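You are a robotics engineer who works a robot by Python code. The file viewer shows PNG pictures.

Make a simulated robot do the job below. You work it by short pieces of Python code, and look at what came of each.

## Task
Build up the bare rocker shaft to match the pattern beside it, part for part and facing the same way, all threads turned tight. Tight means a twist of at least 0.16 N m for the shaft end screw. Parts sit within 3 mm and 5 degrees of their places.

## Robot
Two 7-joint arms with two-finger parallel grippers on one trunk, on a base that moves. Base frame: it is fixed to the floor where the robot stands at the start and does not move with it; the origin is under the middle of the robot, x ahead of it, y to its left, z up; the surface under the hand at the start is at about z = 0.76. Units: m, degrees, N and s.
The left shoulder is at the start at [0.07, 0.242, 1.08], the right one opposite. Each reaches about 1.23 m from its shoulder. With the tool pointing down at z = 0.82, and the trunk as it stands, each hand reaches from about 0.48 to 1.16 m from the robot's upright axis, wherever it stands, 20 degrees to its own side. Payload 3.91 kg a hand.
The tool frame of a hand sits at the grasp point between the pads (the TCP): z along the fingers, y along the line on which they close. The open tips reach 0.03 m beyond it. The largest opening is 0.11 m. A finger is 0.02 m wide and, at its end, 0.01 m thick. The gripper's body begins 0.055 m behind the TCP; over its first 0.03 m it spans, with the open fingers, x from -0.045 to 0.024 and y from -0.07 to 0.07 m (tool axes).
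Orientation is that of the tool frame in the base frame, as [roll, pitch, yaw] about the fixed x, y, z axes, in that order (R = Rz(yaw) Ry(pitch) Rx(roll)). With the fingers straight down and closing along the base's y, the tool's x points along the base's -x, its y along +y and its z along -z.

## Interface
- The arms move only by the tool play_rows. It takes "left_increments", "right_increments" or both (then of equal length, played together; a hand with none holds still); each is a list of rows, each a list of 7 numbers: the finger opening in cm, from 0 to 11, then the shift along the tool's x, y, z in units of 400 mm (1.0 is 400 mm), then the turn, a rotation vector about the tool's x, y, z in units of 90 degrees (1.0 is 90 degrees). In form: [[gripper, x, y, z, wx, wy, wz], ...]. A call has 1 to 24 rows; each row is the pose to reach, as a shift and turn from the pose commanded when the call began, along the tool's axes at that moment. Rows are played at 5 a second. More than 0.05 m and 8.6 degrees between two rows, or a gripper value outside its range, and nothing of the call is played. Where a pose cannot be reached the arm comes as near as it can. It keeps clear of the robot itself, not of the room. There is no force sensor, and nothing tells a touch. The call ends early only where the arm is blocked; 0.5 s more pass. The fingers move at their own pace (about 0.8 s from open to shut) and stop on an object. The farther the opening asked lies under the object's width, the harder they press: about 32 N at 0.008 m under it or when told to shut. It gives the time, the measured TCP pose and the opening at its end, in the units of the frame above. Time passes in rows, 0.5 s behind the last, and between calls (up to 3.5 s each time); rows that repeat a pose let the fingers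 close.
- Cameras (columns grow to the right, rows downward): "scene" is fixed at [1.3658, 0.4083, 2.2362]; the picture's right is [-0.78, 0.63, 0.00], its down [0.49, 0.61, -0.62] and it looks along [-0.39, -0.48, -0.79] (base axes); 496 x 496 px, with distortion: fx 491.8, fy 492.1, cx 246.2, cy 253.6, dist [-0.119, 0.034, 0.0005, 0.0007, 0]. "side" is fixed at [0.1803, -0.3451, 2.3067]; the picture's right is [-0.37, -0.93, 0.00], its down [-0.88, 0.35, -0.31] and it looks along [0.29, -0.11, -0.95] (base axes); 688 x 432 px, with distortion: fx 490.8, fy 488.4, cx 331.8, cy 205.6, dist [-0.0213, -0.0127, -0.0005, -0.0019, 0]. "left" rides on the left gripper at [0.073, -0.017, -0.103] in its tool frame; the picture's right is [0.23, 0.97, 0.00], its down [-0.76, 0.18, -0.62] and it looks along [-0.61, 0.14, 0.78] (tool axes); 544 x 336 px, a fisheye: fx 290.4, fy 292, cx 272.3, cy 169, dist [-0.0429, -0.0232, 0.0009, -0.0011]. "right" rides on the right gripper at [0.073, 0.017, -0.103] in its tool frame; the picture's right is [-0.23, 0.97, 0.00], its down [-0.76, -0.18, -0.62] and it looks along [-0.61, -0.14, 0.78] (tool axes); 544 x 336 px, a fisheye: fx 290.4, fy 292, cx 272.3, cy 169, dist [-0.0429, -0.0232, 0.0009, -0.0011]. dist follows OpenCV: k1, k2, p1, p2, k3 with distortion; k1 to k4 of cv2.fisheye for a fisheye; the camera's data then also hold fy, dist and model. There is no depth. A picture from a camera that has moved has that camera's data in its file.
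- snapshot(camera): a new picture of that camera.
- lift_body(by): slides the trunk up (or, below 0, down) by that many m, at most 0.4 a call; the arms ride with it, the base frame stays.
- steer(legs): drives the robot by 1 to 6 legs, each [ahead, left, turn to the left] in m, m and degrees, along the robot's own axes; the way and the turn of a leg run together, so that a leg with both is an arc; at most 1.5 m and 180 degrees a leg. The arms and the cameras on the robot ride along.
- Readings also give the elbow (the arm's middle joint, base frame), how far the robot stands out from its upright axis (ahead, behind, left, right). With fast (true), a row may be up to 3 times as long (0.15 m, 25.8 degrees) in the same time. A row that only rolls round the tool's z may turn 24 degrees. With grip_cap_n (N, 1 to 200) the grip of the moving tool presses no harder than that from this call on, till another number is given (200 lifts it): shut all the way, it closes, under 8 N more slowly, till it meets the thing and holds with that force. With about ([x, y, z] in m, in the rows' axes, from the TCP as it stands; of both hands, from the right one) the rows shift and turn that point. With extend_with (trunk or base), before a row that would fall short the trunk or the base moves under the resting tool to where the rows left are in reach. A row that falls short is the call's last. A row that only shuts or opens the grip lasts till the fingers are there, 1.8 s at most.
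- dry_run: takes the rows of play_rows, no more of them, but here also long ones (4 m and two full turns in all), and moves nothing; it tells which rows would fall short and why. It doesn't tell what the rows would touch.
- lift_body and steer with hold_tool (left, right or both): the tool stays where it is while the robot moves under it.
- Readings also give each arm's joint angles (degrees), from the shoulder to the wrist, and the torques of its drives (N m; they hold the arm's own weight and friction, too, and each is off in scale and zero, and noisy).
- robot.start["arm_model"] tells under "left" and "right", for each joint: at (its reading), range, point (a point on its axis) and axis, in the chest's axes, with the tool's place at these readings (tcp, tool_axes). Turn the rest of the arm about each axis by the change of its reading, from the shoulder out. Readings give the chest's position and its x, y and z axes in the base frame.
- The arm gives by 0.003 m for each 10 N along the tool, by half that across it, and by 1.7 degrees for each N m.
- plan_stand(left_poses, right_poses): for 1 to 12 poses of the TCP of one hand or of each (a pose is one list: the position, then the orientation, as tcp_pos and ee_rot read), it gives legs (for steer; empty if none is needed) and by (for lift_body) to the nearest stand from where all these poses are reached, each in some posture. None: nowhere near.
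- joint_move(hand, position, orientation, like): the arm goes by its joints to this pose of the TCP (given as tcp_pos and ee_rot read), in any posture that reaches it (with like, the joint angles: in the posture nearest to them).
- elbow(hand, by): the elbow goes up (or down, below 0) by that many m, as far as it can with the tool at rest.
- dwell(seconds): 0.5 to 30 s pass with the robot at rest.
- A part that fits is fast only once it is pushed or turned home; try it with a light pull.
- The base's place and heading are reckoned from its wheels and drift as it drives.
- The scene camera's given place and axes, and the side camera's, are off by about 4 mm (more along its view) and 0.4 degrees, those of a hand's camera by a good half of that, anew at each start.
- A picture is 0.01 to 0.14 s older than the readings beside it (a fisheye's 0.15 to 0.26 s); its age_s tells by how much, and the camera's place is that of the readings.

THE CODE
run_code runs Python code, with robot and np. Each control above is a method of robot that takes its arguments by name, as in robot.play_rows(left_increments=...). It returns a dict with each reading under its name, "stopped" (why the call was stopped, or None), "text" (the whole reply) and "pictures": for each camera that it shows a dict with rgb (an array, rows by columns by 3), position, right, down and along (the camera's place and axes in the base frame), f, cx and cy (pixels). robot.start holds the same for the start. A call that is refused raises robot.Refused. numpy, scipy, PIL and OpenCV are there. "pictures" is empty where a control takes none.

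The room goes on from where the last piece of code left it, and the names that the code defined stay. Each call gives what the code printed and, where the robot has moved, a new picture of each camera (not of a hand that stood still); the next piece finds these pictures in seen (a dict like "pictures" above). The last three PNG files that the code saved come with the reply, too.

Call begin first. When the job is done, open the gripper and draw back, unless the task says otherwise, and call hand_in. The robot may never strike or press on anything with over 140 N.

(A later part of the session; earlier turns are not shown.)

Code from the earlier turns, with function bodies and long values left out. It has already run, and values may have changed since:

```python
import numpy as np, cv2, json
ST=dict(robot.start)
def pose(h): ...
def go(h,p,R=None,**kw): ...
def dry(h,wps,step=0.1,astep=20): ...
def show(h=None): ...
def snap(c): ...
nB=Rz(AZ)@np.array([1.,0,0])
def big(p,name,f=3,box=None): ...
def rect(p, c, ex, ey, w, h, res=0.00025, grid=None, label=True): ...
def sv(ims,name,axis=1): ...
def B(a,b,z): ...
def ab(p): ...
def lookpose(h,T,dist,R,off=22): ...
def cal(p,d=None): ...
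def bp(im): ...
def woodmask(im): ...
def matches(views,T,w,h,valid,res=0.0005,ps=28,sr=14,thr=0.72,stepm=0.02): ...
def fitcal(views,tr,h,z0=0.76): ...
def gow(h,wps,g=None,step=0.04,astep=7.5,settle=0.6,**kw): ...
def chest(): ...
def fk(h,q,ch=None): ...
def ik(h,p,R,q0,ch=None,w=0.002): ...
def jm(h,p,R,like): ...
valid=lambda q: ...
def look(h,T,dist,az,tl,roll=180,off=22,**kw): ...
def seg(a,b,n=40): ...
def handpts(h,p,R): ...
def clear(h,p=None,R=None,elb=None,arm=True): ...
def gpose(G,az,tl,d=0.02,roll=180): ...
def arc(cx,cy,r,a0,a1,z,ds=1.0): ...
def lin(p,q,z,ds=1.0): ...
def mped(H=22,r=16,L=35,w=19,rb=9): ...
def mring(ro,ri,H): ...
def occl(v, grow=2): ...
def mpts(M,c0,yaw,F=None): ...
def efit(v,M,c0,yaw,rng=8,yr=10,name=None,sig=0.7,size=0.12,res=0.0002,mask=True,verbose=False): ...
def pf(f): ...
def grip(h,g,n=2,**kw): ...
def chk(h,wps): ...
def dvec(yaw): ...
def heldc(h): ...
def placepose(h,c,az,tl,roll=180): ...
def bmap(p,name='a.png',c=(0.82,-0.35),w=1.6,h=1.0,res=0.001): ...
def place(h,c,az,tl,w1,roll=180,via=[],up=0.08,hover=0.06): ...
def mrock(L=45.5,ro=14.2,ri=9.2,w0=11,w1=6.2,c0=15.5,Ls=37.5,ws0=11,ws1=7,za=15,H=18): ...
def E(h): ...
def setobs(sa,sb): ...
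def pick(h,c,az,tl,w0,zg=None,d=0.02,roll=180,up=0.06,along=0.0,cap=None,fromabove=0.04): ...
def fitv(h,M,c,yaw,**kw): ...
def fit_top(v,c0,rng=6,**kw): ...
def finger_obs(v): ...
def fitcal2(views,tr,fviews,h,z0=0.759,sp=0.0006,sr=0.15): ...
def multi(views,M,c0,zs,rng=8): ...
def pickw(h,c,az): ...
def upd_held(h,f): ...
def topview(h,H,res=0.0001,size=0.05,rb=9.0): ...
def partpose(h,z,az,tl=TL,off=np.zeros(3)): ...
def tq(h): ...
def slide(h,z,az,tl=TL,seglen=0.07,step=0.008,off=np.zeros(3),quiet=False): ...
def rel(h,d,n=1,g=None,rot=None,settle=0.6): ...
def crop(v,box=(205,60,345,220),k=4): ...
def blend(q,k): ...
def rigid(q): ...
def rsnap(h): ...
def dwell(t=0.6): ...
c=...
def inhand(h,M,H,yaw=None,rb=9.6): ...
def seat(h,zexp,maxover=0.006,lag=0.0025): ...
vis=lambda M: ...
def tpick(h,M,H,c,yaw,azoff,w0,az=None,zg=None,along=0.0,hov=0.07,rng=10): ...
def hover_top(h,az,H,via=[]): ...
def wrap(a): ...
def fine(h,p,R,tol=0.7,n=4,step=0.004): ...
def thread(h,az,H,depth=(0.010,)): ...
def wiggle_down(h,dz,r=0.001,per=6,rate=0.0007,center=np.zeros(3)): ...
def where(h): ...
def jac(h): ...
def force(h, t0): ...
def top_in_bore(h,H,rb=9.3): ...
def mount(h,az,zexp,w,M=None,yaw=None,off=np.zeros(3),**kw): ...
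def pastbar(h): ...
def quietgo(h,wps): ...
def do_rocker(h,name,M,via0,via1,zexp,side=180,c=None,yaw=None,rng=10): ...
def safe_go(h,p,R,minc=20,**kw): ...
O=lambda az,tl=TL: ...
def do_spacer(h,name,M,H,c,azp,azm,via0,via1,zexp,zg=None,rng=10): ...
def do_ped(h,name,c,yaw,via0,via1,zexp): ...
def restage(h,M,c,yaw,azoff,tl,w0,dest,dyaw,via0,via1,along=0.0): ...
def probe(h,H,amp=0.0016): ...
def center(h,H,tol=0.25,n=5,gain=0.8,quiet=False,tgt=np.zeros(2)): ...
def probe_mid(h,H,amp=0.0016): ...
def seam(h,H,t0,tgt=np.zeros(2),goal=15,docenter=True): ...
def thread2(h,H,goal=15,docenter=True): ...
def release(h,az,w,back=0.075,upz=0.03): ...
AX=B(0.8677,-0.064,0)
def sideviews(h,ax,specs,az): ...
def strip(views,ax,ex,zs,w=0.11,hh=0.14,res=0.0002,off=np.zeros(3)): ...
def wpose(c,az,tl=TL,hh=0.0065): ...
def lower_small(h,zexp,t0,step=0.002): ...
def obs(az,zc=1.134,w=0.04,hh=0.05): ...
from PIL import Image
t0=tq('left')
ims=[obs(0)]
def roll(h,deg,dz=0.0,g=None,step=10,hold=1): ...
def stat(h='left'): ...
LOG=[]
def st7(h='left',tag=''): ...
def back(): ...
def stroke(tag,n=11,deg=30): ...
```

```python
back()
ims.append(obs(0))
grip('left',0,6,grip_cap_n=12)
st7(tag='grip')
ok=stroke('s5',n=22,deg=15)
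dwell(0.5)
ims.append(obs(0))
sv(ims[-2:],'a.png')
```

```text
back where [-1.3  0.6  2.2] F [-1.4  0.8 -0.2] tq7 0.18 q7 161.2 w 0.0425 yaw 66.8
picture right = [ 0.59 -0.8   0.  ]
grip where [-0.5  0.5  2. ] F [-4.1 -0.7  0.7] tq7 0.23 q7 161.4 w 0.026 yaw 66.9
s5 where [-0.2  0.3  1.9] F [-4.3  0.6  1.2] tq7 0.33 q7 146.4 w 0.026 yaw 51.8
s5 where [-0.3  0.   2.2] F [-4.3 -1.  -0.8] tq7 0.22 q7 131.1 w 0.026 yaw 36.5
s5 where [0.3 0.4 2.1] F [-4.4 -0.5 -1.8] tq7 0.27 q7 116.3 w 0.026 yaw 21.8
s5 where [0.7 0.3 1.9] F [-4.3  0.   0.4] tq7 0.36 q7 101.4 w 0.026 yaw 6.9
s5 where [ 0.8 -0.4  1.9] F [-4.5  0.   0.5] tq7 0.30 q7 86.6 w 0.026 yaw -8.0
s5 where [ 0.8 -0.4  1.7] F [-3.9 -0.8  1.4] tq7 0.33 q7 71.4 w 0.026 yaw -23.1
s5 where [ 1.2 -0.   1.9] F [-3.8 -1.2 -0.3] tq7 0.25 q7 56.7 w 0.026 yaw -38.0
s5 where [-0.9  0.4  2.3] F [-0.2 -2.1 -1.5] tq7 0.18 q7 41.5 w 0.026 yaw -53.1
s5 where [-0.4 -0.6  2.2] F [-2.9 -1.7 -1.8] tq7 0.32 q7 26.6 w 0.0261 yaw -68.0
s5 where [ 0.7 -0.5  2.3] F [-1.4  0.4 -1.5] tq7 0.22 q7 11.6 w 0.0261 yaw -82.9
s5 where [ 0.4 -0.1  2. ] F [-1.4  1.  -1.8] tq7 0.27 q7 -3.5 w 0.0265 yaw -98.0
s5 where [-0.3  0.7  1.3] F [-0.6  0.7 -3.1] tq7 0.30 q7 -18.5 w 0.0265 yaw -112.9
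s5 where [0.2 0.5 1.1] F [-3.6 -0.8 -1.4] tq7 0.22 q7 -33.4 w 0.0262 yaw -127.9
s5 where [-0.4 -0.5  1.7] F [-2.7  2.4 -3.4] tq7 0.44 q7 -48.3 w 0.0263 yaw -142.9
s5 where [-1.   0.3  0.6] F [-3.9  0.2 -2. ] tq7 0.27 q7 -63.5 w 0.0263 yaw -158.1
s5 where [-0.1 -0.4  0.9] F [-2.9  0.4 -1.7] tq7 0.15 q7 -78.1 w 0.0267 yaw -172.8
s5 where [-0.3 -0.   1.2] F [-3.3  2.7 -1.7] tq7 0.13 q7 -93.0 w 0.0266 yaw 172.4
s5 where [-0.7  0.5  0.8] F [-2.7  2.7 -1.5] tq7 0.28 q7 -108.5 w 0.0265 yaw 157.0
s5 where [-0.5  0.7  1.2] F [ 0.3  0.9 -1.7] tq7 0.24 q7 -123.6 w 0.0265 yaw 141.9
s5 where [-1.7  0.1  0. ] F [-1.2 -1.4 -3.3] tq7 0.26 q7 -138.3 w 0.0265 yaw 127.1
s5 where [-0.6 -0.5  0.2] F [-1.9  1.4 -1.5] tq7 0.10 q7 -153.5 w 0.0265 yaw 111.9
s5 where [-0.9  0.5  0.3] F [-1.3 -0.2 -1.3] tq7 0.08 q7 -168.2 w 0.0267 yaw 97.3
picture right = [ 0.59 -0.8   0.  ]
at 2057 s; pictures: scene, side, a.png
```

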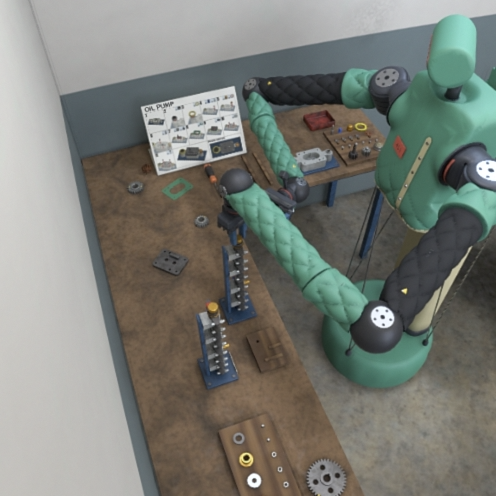

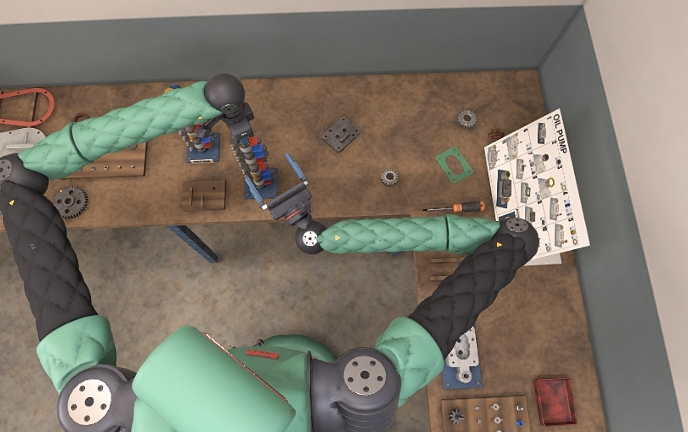

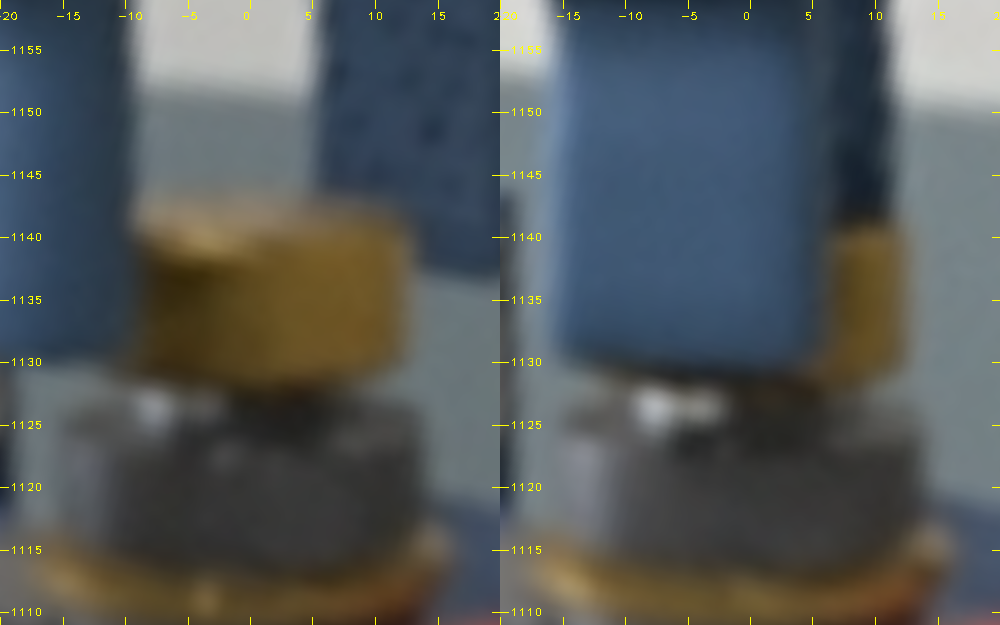

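```python
grip('left',4.2,4)
r=roll('left',-330+15,step=20,hold=2)
rel('left',[0.0003,-0.0005,0.0005],2)
def avg7(n=6):
    ts=[];qs=[];ys=[];ws=[]
    for i in range(n):
        dwell(0.5); ts.append(tq('left')[-1]); qs.append(ST['left_joint angles'][-1]); ws.append(ST['left_grip_width'])
    return np.mean(ts),np.std(ts),np.mean(qs),np.mean(ws)
for k in range(4):
    roll('left',2,step=1)
    print(np.round(avg7(5),4))
st7(tag='free')
v=rsnap('left')
ims.append(obs(0))
sv(ims[-2:],'a.png')
Image.fromarray(v['rgb'][70:180,215:330]).resize((115*8,110*8),Image.BICUBIC).save('b.png')
```

```text
[  0.246    0.0356 144.5      0.0423]
[  0.256    0.0174 142.1      0.0423]
[  0.258    0.0172 140.5      0.0423]
[  0.26     0.031  138.58     0.0423]
free where [ 0.2 -0.3  1.2] F [-1.2  0.9 -0.4] tq7 0.24 q7 138.6 w 0.0423 yaw 44.1
picture right = [ 0.59 -0.8   0.  ]
at 2078 s; pictures: scene, left, side, a.png, b.png
```

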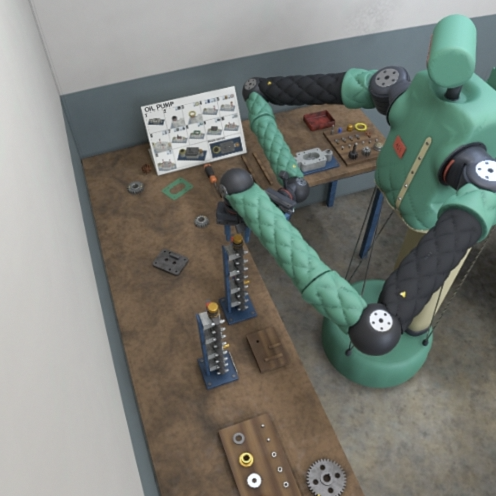

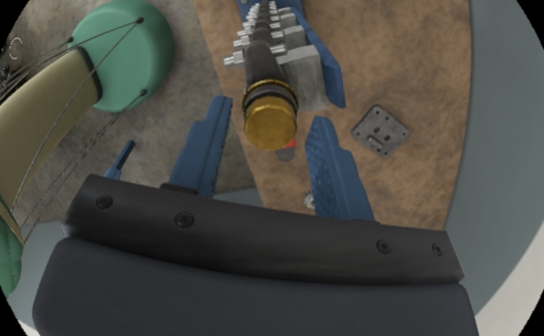

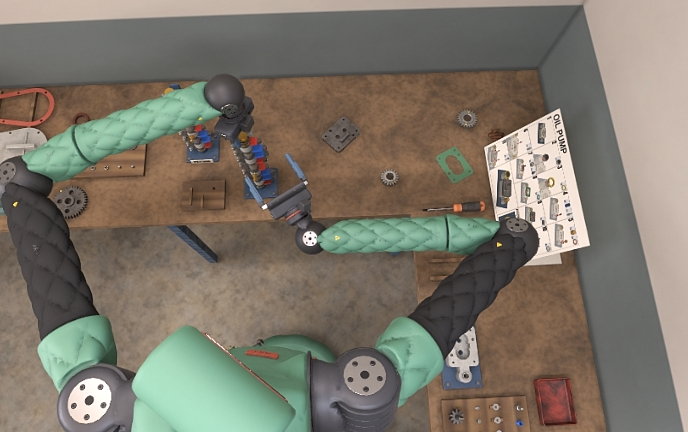

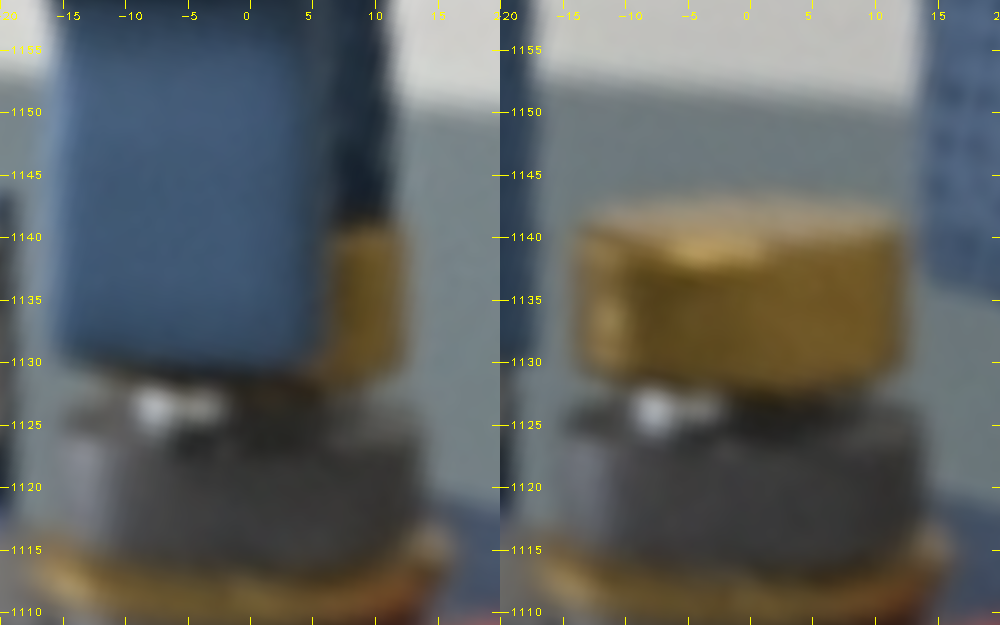

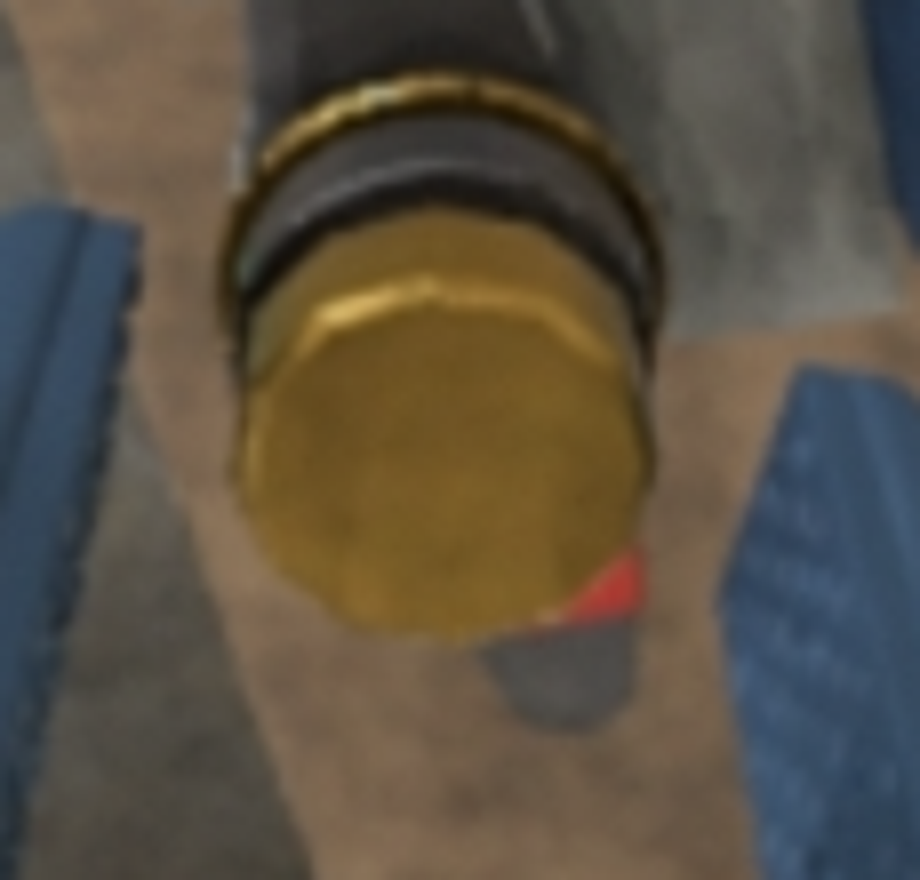

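```python
grip('left',0,6,grip_cap_n=32)
print('gripped',np.round(avg7(5),4)); st7(tag='g')
cum=0
for k in range(14):
    roll('left',1.5,step=0.5); cum+=1.5
    a=avg7(4)
    print(cum,'twist %.3f'%(0.255-a[0]),np.round(a,4))
    if 0.255-a[0]>0.27: break
v2=rsnap('left')
ims.append(obs(0))
sv(ims[-2:],'a.png')
Image.fromarray(v2['rgb'][70:180,215:330]).resize((115*8,110*8),Image.BICUBIC).save('b.png')
```

```text
gripped [  0.322    0.0147 138.5      0.0258]
g where [0.2 0.7 2. ] F [-2.1 -1.6 -1.6] tq7 0.33 q7 138.5 w 0.0258 yaw 43.9
1.5 twist 0.242 [  0.0125   0.0455 137.4      0.0258]
3.0 twist 0.228 [  0.0275   0.0228 136.       0.0258]
4.5 twist 0.310 [ -0.055    0.032  134.1      0.0258]
picture right = [ 0.59 -0.8   0.  ]
at 2092 s; pictures: scene, left, side, a.png, b.png
```

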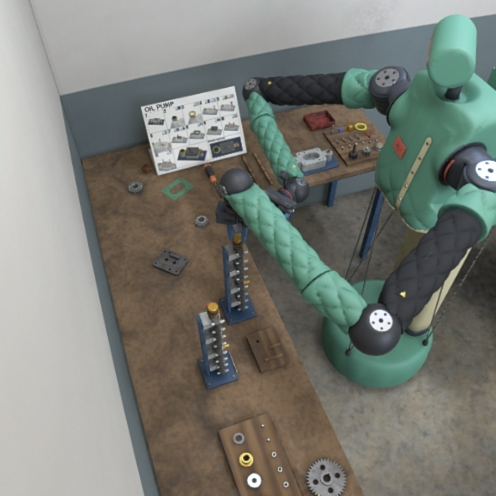

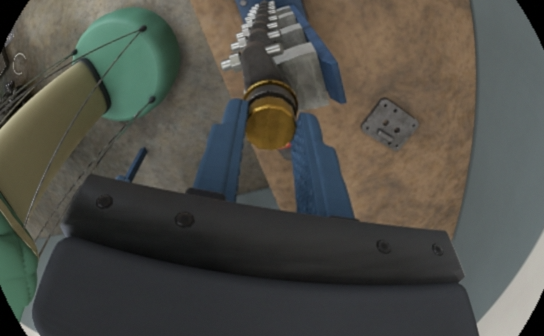

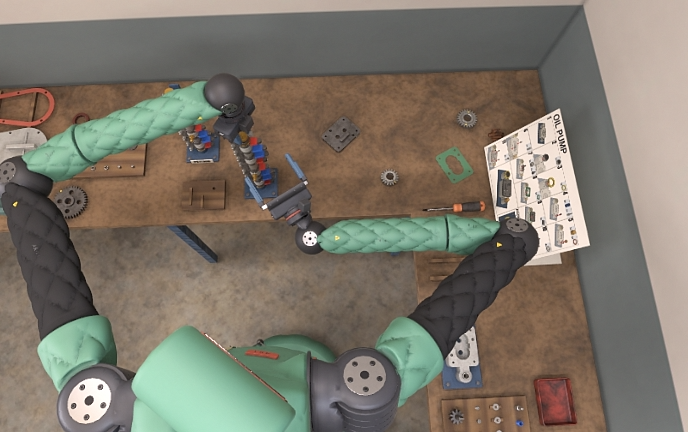

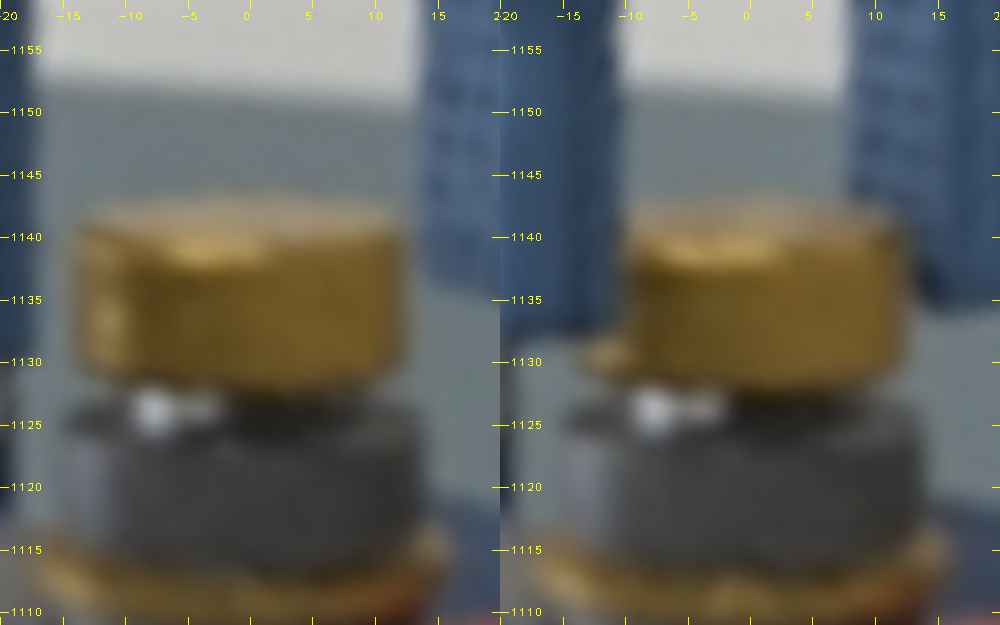

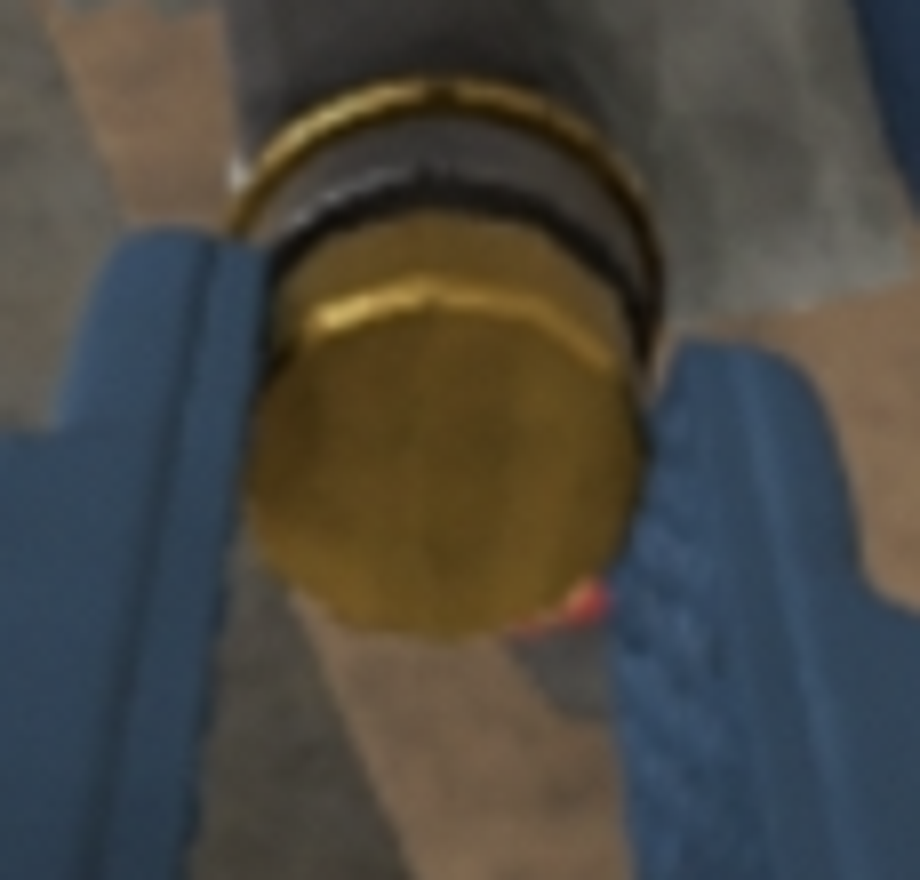

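```python
print('hold',np.round(avg7(6),4))
for k in range(2):
    roll('left',1.5,step=0.5); cum+=1.5
    a=avg7(8)
    print(cum,'twist %.3f'%(0.255-a[0]),np.round(a,4))
    if 0.255-a[0]>0.36: break
v3=rsnap('left')
Image.fromarray(v3['rgb'][70:180,215:330]).resize((115*8,110*8),Image.BICUBIC).save('b.png')
```

```text
hold [ -0.005    0.0373 134.0667   0.0258]
6.0 twist 0.287 [ -0.0325   0.0311 132.9625   0.0258]
7.5 twist 0.223 [  0.0325   0.0353 131.325    0.0259]
at 2105 s; pictures: scene, side, b.png
```

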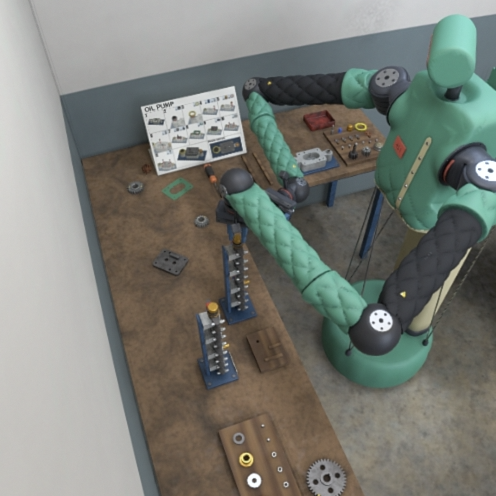

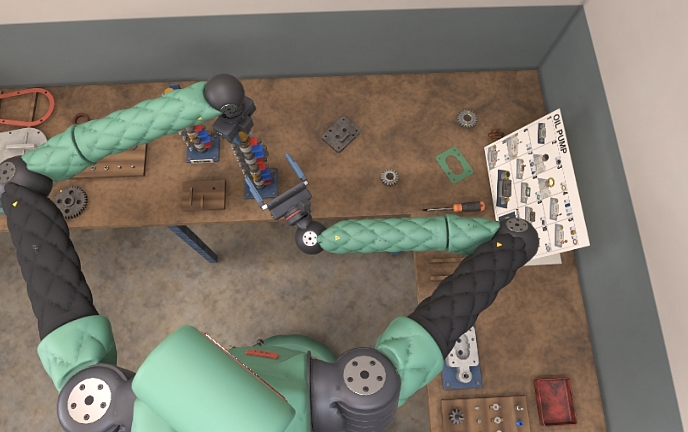

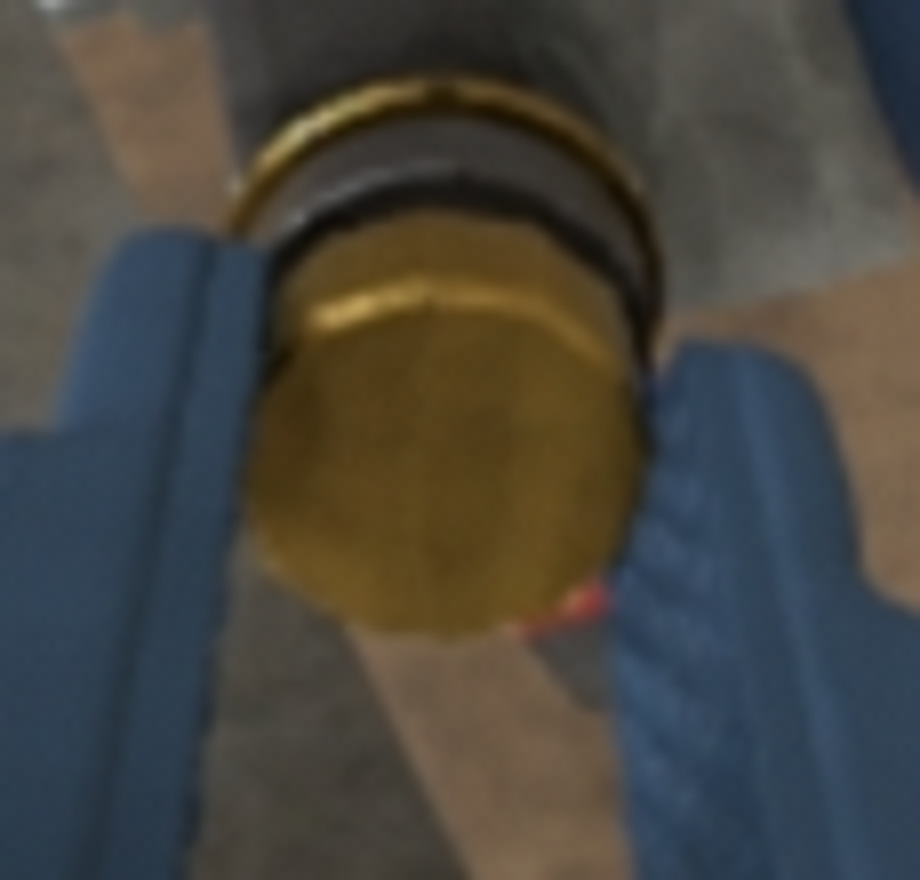

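```python
crops=[]
for k in range(10):
    roll('left',3,step=1); cum+=3
    t_first=tq('left')[-1]
    a=avg7(5)
    print(cum,'first %.2f'%(0.255-t_first),'twist %.3f'%(0.255-a[0]),'lag %.2f'%(a[2]-(138.55-cum)),np.round(a,4))
    if k%2==1: crops.append(rsnap('left')['rgb'][85:160,232:310])
    if 0.255-a[0]>0.38 or a[3]>0.0263: break
crops.append(rsnap('left')['rgb'][85:160,232:310])
im=np.hstack(crops); Image.fromarray(im).resize((im.shape[1]*4,im.shape[0]*4),Image.BICUBIC).save('b.png')
ims.append(obs(0)); sv(ims[-2:],'a.png')
```

```text
10.5 first 0.24 twist 0.281 lag 0.35 [ -0.026    0.0747 128.4      0.0256]
13.5 first 0.46 twist 0.359 lag 0.49 [ -0.104    0.0185 125.54     0.0259]
16.5 first 0.29 twist 0.317 lag 0.21 [ -0.062    0.0387 122.26     0.0256]
19.5 first 0.14 twist 0.267 lag 0.19 [ -0.012    0.0075 119.24     0.0256]
22.5 first 0.23 twist 0.243 lag 0.15 [  0.012    0.0449 116.2      0.0256]
25.5 first 0.17 twist 0.245 lag 0.25 [  0.01     0.0438 113.3      0.0256]
28.5 first 0.32 twist 0.301 lag 0.55 [ -0.046    0.0233 110.6      0.0256]
31.5 first 0.46 twist 0.381 lag 0.79 [ -0.126    0.0196 107.84     0.0256]
picture right = [ 0.59 -0.8   0.  ]
at 2133 s; pictures: scene, left, side, b.png, a.png
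```

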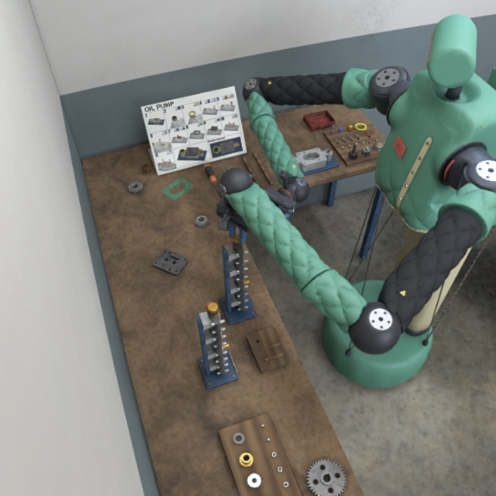

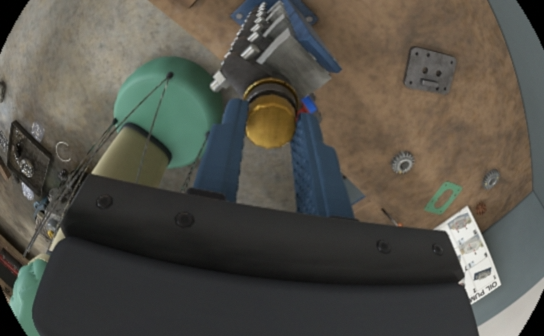

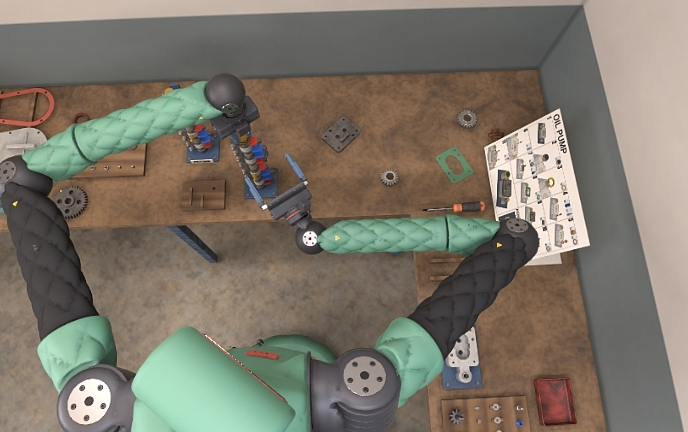

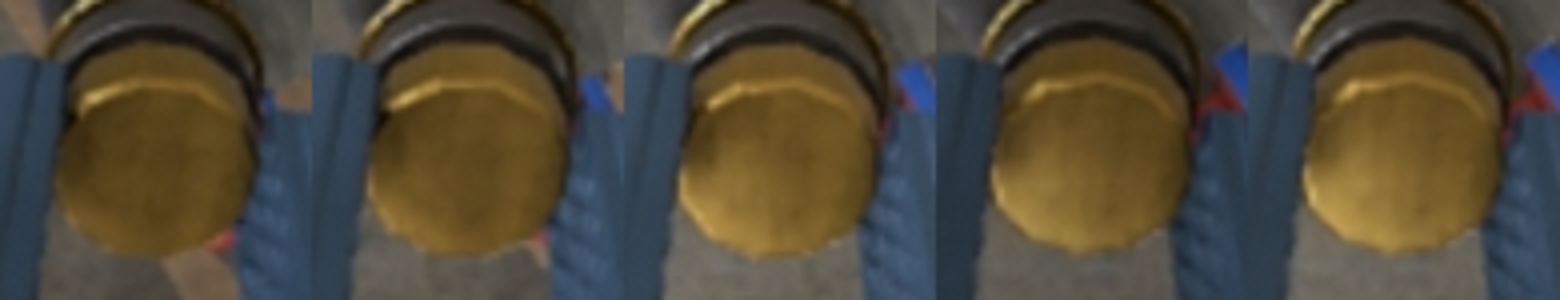

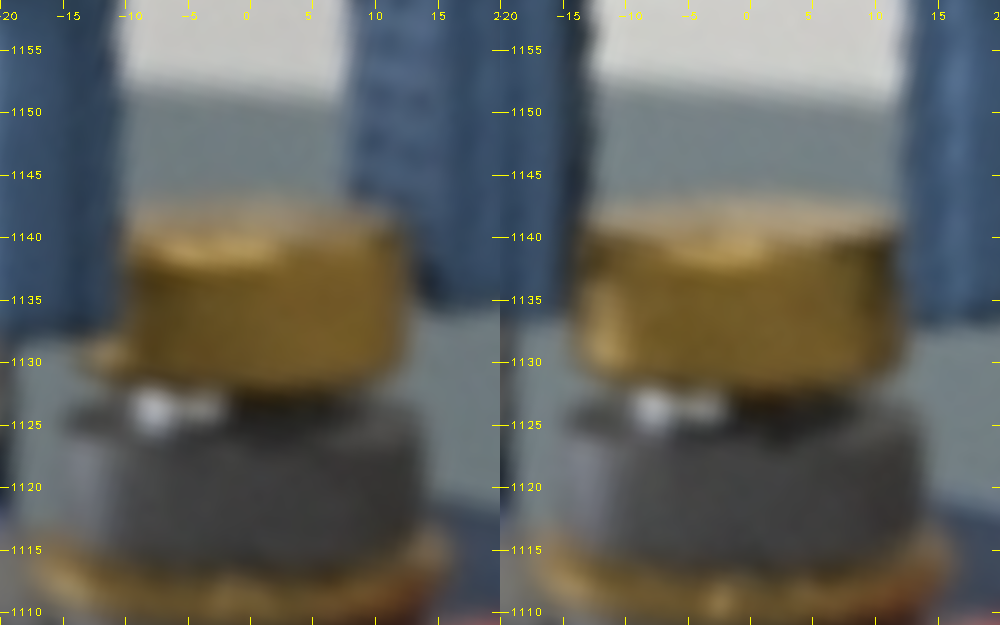

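```python
import cv2
from scipy.ndimage import map_coordinates, gaussian_filter
def headphase(v):
    im=rect(cal(v),np.array([AX[0],AX[1],1.1405]),nB*0+np.array([1.,0,0]),np.array([0,1.,0]),0.04,0.04,0.0001,False)
    return im
v4=rsnap('left')
outs=[]
for vv in (v,v2,v3,v4):
    o=headphase(vv); outs.append(np.array(o))
print(outs[0].shape)
Image.fromarray(np.hstack(outs)).save('a.png')
```

```text
(400, 400, 3)
at 2133 s; pictures: a.png
```

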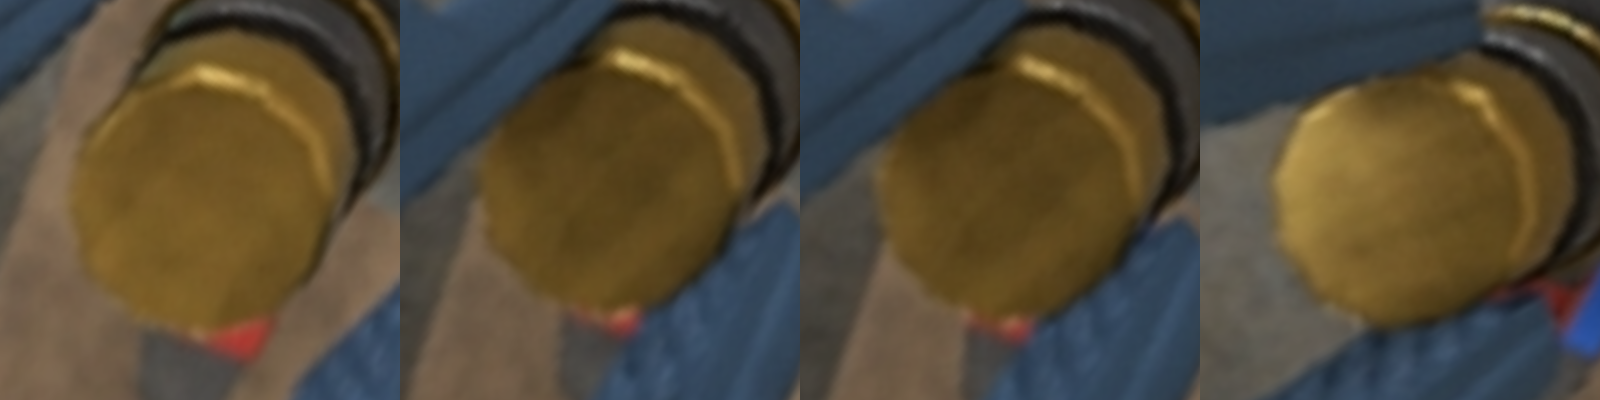

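```python
grip('left',5.0,5,grip_cap_n=200)
print(np.round(avg7(5),4))
v5=rsnap('left')
rel('left',[0,0,0.06],5)
dwell(0.5)
ims.append(obs(0)); sv(ims[-2:],'a.png')
Image.fromarray(np.hstack([np.array(headphase(x)) for x in (v4,v5)])).save('b.png')
show()
```

```text
[  0.226    0.0301 106.8      0.0497]
picture right = [ 0.59 -0.8   0.  ]
left [0.8013, -0.3394, 1.2215] [179.9, 0.0, 12.3] w 0.0497 q [86.9, 31.2, -76.4, 107.3, -89.5, 101.8, 107.2] elb [0.7926, 0.158, 1.3101]
right [np.float64(0.6701834005465139), np.float64(-0.3766890418696809), np.float64(1.1273284874499774)] [np.float64(1.2957951757989357), np.float64(-76.90259263586144), np.float64(-169.42844336967772)] w 0.1099 q [61.6, 51.4, -95.2, 137.1, -51.1, -59.6, -76.4] elb [0.2739, -0.8613, 1.1502]
at 2141 s; pictures: scene, left, side, a.png, b.png
```

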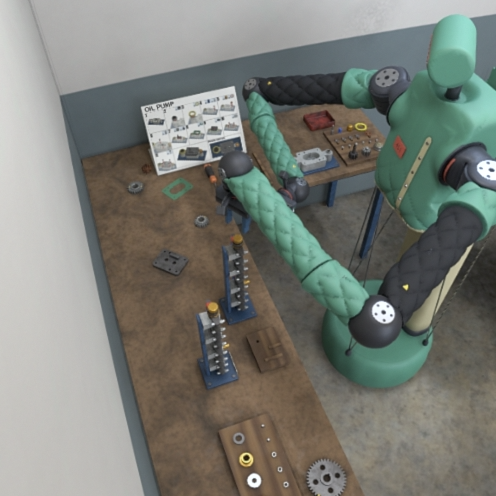

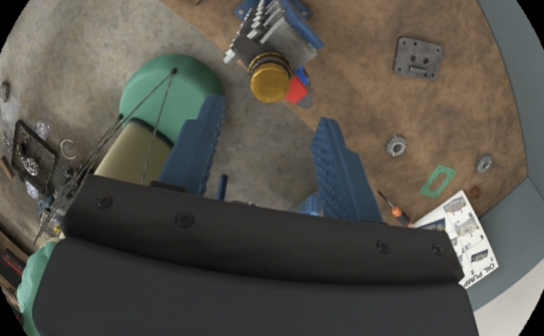

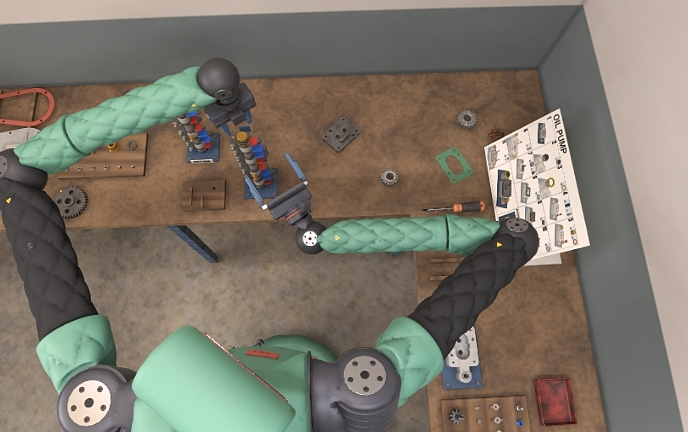

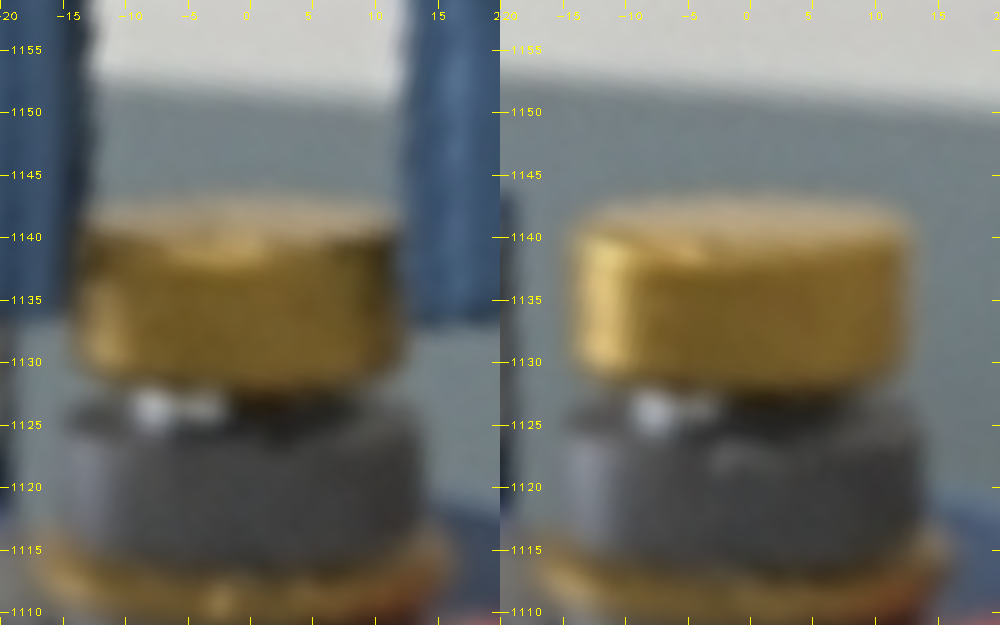

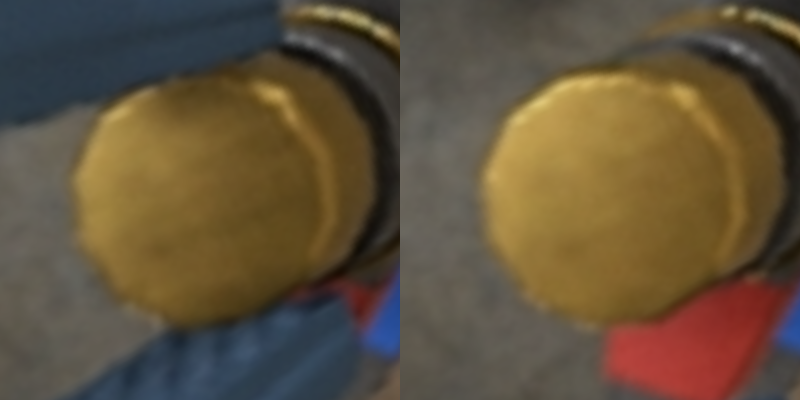

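```python
vr=rsnap('right')
Image.fromarray(vr['rgb']).resize((544*2,336*2),Image.BICUBIC).save('a.png')
p,R=pose('right')[:2]
print(ab(p),E('right'))
from scipy.spatial.transform import Rotation as Rot
P1=B(0.82,-0.40,1.30); R1=O(35,80)
dR=Rot.from_matrix(R1@R.T).as_rotvec(degrees=True); print(dR)
wp=[B(0.745,-0.20,1.16),B(0.75,-0.26,1.20),B(0.78,-0.32,1.24),B(0.80,-0.37,1.28),P1]
for i,w in enumerate(wp):
    Ri=Rot.from_rotvec(dR*(i+1)/5,degrees=True).as_matrix()@R
    safe_go('right',w,Ri)
    e=E('right'); print(i,ab(pose('right')[0]),e,ST['right_joint angles'],ST['stopped'])
    if e[2]<1.11 or e[1]<-0.93 or ST['stopped']: break
```

```text
[ 0.7555 -0.1418  1.1272] [ 0.5356 -0.728   1.1502]
[-5.3416 22.4744  4.3637]
0 [ 0.7459 -0.203   1.1598] [ 0.4813 -0.7879  1.2066] [66.1, 61.1, -94.9, 142.4, -43.6, -53.6, -76.1] None
1 [ 0.7503 -0.2603  1.1996] [ 0.4156 -0.8276  1.2616] [72.3, 70.7, -92.9, 144.6, -32.0, -43.5, -77.2] None
2 [ 0.7804 -0.3185  1.2411] [ 0.3571 -0.8491  1.3022] [79.5, 78.0, -91.1, 141.8, -18.4, -30.9, -81.1] None
3 [ 0.7968 -0.3695  1.2803] [ 0.3165 -0.8611  1.3276] [89.4, 83.0, -93.2, 138.6, 3.6, -21.3, -95.6] None
4 [ 0.8219 -0.4012  1.3   ] [ 0.3086 -0.8596  1.3417] [101.3, 83.7, -100.4, 134.2, 34.3, -18.0, -121.8] None
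at 2149 s; pictures: scene, right, side, a.png
```

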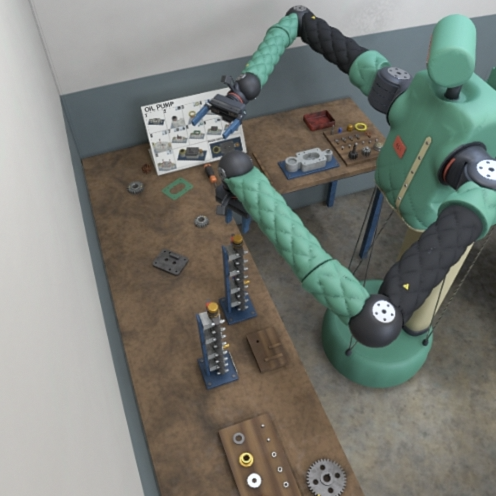

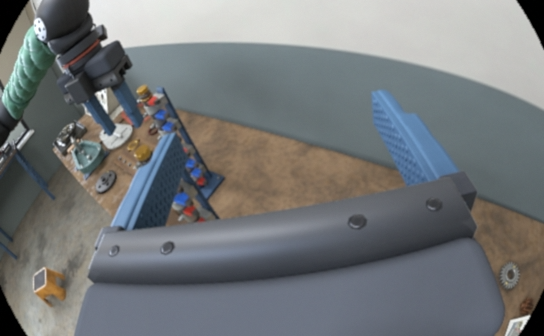

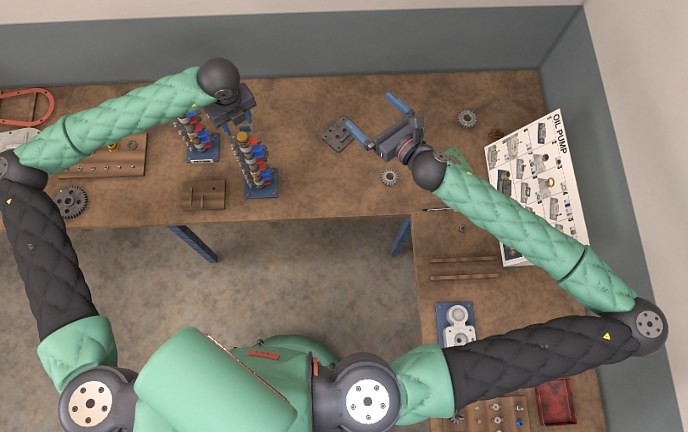

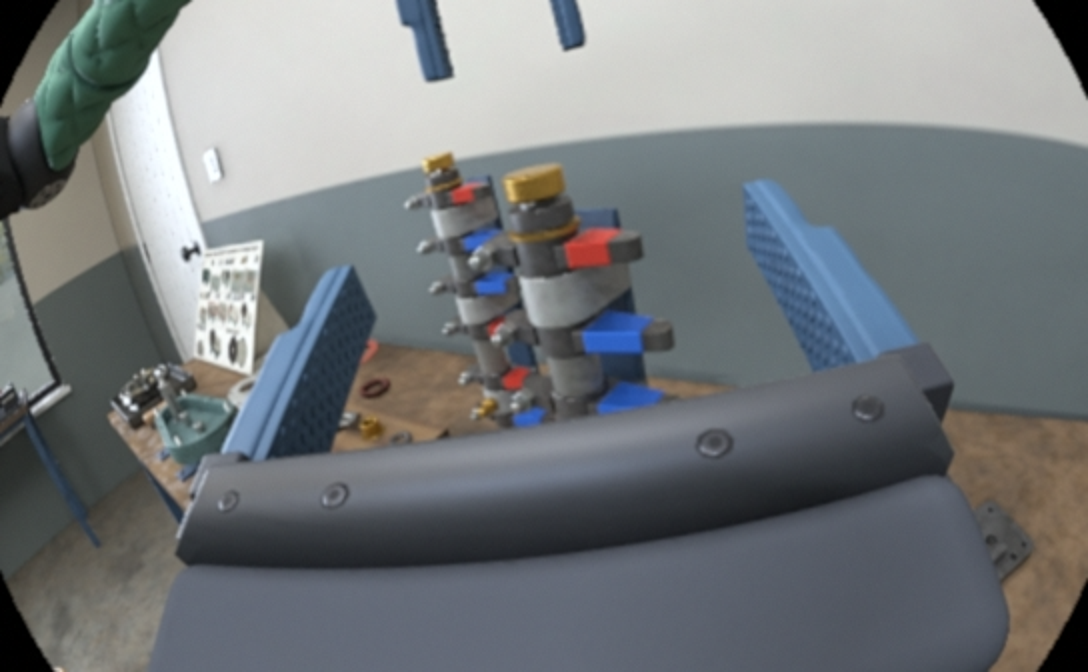

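```python
rel('left',[0,0,0.04],3,g=9)
hd=20
dirv=np.array([np.cos(np.radians(hd)),np.sin(np.radians(hd))])
def viewpose(a,b,z): return B(a-0.17*dirv[0],b-0.17*dirv[1],z)
def okl():
    e=E('left'); print(ab(pose('left')[0]),e,ST['left_joint angles'],ST['stopped'])
    return e[2]>1.05 and not ST['stopped']
safe_go('left',B(0.79,-0.09,1.27),O(hd+5,35))
if okl():
    safe_go('left',viewpose(0.8677,-0.064,1.24),O(hd,70))
if okl():
    safe_go('left',viewpose(0.8677,-0.064,1.20),O(hd,70))
    dwell(0.6); vw=rsnap('left')
okl()
```

```text
[ 0.7876 -0.0913  1.2697] [0.6957 0.363  1.4834] [108.6, 26.9, -96.2, 124.5, -105.5, 100.8, 120.3] None
[ 0.7104 -0.1238  1.2387] [0.667  0.1782 1.6344] [126.5, 5.7, -119.9, 136.1, -120.6, 106.2, 148.0] None
[ 0.7084 -0.1187  1.2007] [0.6844 0.1566 1.6128] [123.5, 3.7, -123.0, 136.1, -123.1, 106.8, 151.5] None
at 2158 s; pictures: scene, left, side
```

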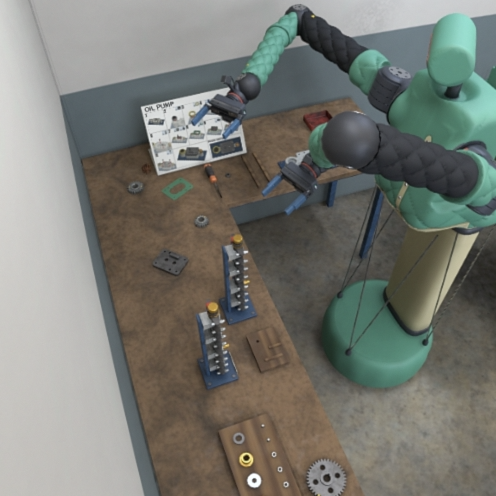

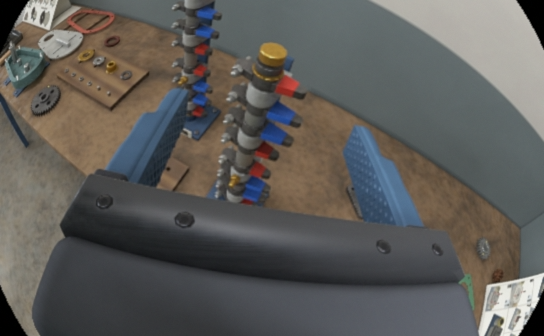

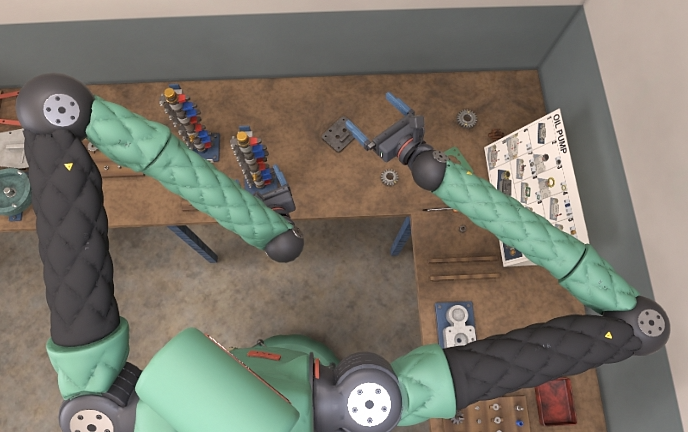

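```python
safe_go('left',viewpose(0.8677,-0.064,1.09),O(hd,70))
okl(); dwell(0.6); vw2=rsnap('left')
safe_go('left',viewpose(0.8677,-0.064,1.22),O(hd,70)); okl()
safe_go('left',B(0.72,0.05,1.23),O(hd,70))
if okl():
    safe_go('left',viewpose(1.011,0.134,1.23),O(hd,70))
if okl():
    safe_go('left',viewpose(1.011,0.134,1.20),O(hd,70))
    dwell(0.6); vp=rsnap('left')
okl()
c=lambda v:v['rgb'][20:215,190:340]
im=np.hstack([c(vw),c(vp)]); Image.fromarray(im).resize((im.shape[1]*5,im.shape[0]*5),Image.BICUBIC).save('a.png')
im=vw2['rgb'][0:215,120:380]; Image.fromarray(im).resize((im.shape[1]*4,im.shape[0]*4),Image.BICUBIC).save('b.png')
```

```text
[ 0.7096 -0.1236  1.0881] [0.7249 0.1049 1.5238] [113.4, -2.2, -131.0, 132.2, -129.6, 108.8, 159.0] None
[ 0.706  -0.1231  1.2207] [0.6728 0.1614 1.6232] [125.0, 4.3, -121.3, 136.2, -121.4, 106.7, 150.0] None
left hand would fall short: row 3, 4 (row 3: joint 4 at its end (1 is at the shoulder); short by 0.009 m and 0.0 degrees; the last pose is in reach with the trunk moved by 0.1 m; with extend_with the robot looks for a place from which the rows are in reach)
Traceback (most recent call last):
  File "code130", line 5, in <module>
    safe_go('left',B(0.72,0.05,1.23),O(hd,70))
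    ~~~~~~~^^^^^^^^^^^^^^^^^^^^^^^^^^^^^^^^^^^
  File "code77", line 40, in safe_go
    chk(h,[(p,R)]); c=clear(h,p,R)
    ~~~^^^^^^^^^^^
  File "code30", line 6, in chk
    if 'every row is in reach' not in t: print(t); raise RuntimeError('unreachable')
                                                   ^^^^^^^^^^^^^^^^^^^^^^^^^^^^^^^^^
RuntimeError: unreachable
at 2163 s; pictures: scene, left, side
```

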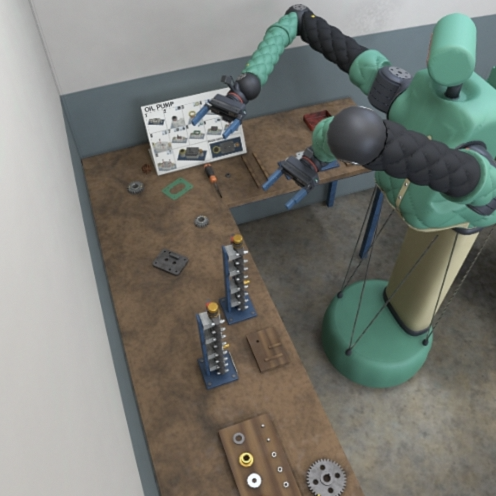

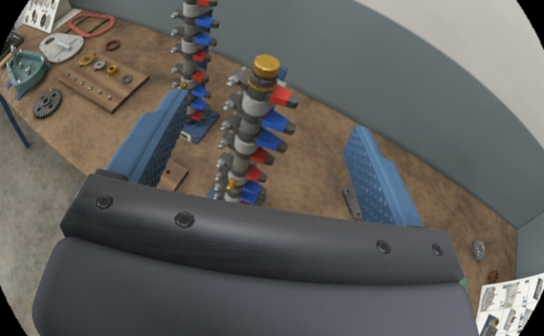

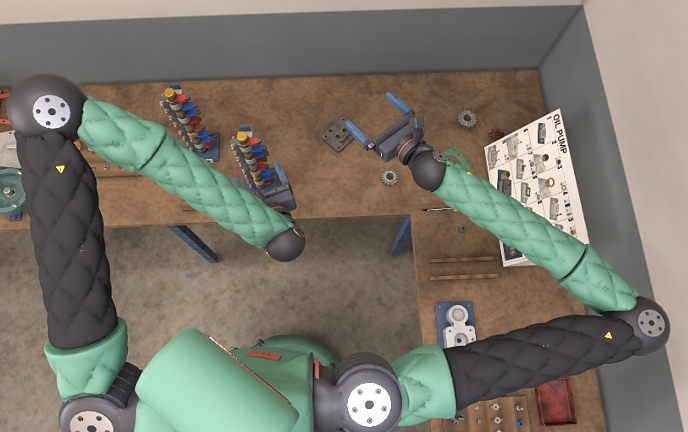

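```python
safe_go('left',B(0.73,-0.10,1.25),O(hd,70)); okl()
safe_go('left',viewpose(1.011,0.134,1.25),O(hd,70))
if okl():
    safe_go('left',viewpose(1.011,0.134,1.20),O(hd,70))
    dwell(0.6); vp=rsnap('left')
okl()
c=lambda v:v['rgb'][20:215,190:340]
im=np.hstack([c(vw),c(vp)]); Image.fromarray(im).resize((im.shape[1]*5,im.shape[0]*5),Image.BICUBIC).save('a.png')
im=vw2['rgb'][0:215,120:380]; Image.fromarray(im).resize((im.shape[1]*4,im.shape[0]*4),Image.BICUBIC).save('b.png')
```

```text
[ 0.7298 -0.099   1.2509] [0.6563 0.2077 1.649 ] [128.2, 9.0, -121.9, 136.4, -122.6, 103.5, 145.5] None
[0.8501 0.0791 1.2474] [0.6035 0.4305 1.5945] [128.1, 33.4, -133.5, 134.4, -143.8, 90.9, 128.1] None
[0.8529 0.0732 1.2003] [0.6327 0.4153 1.565 ] [123.2, 31.7, -134.7, 133.3, -147.6, 92.5, 131.0] None
at 2170 s; pictures: scene, left, side, a.png, b.png
```

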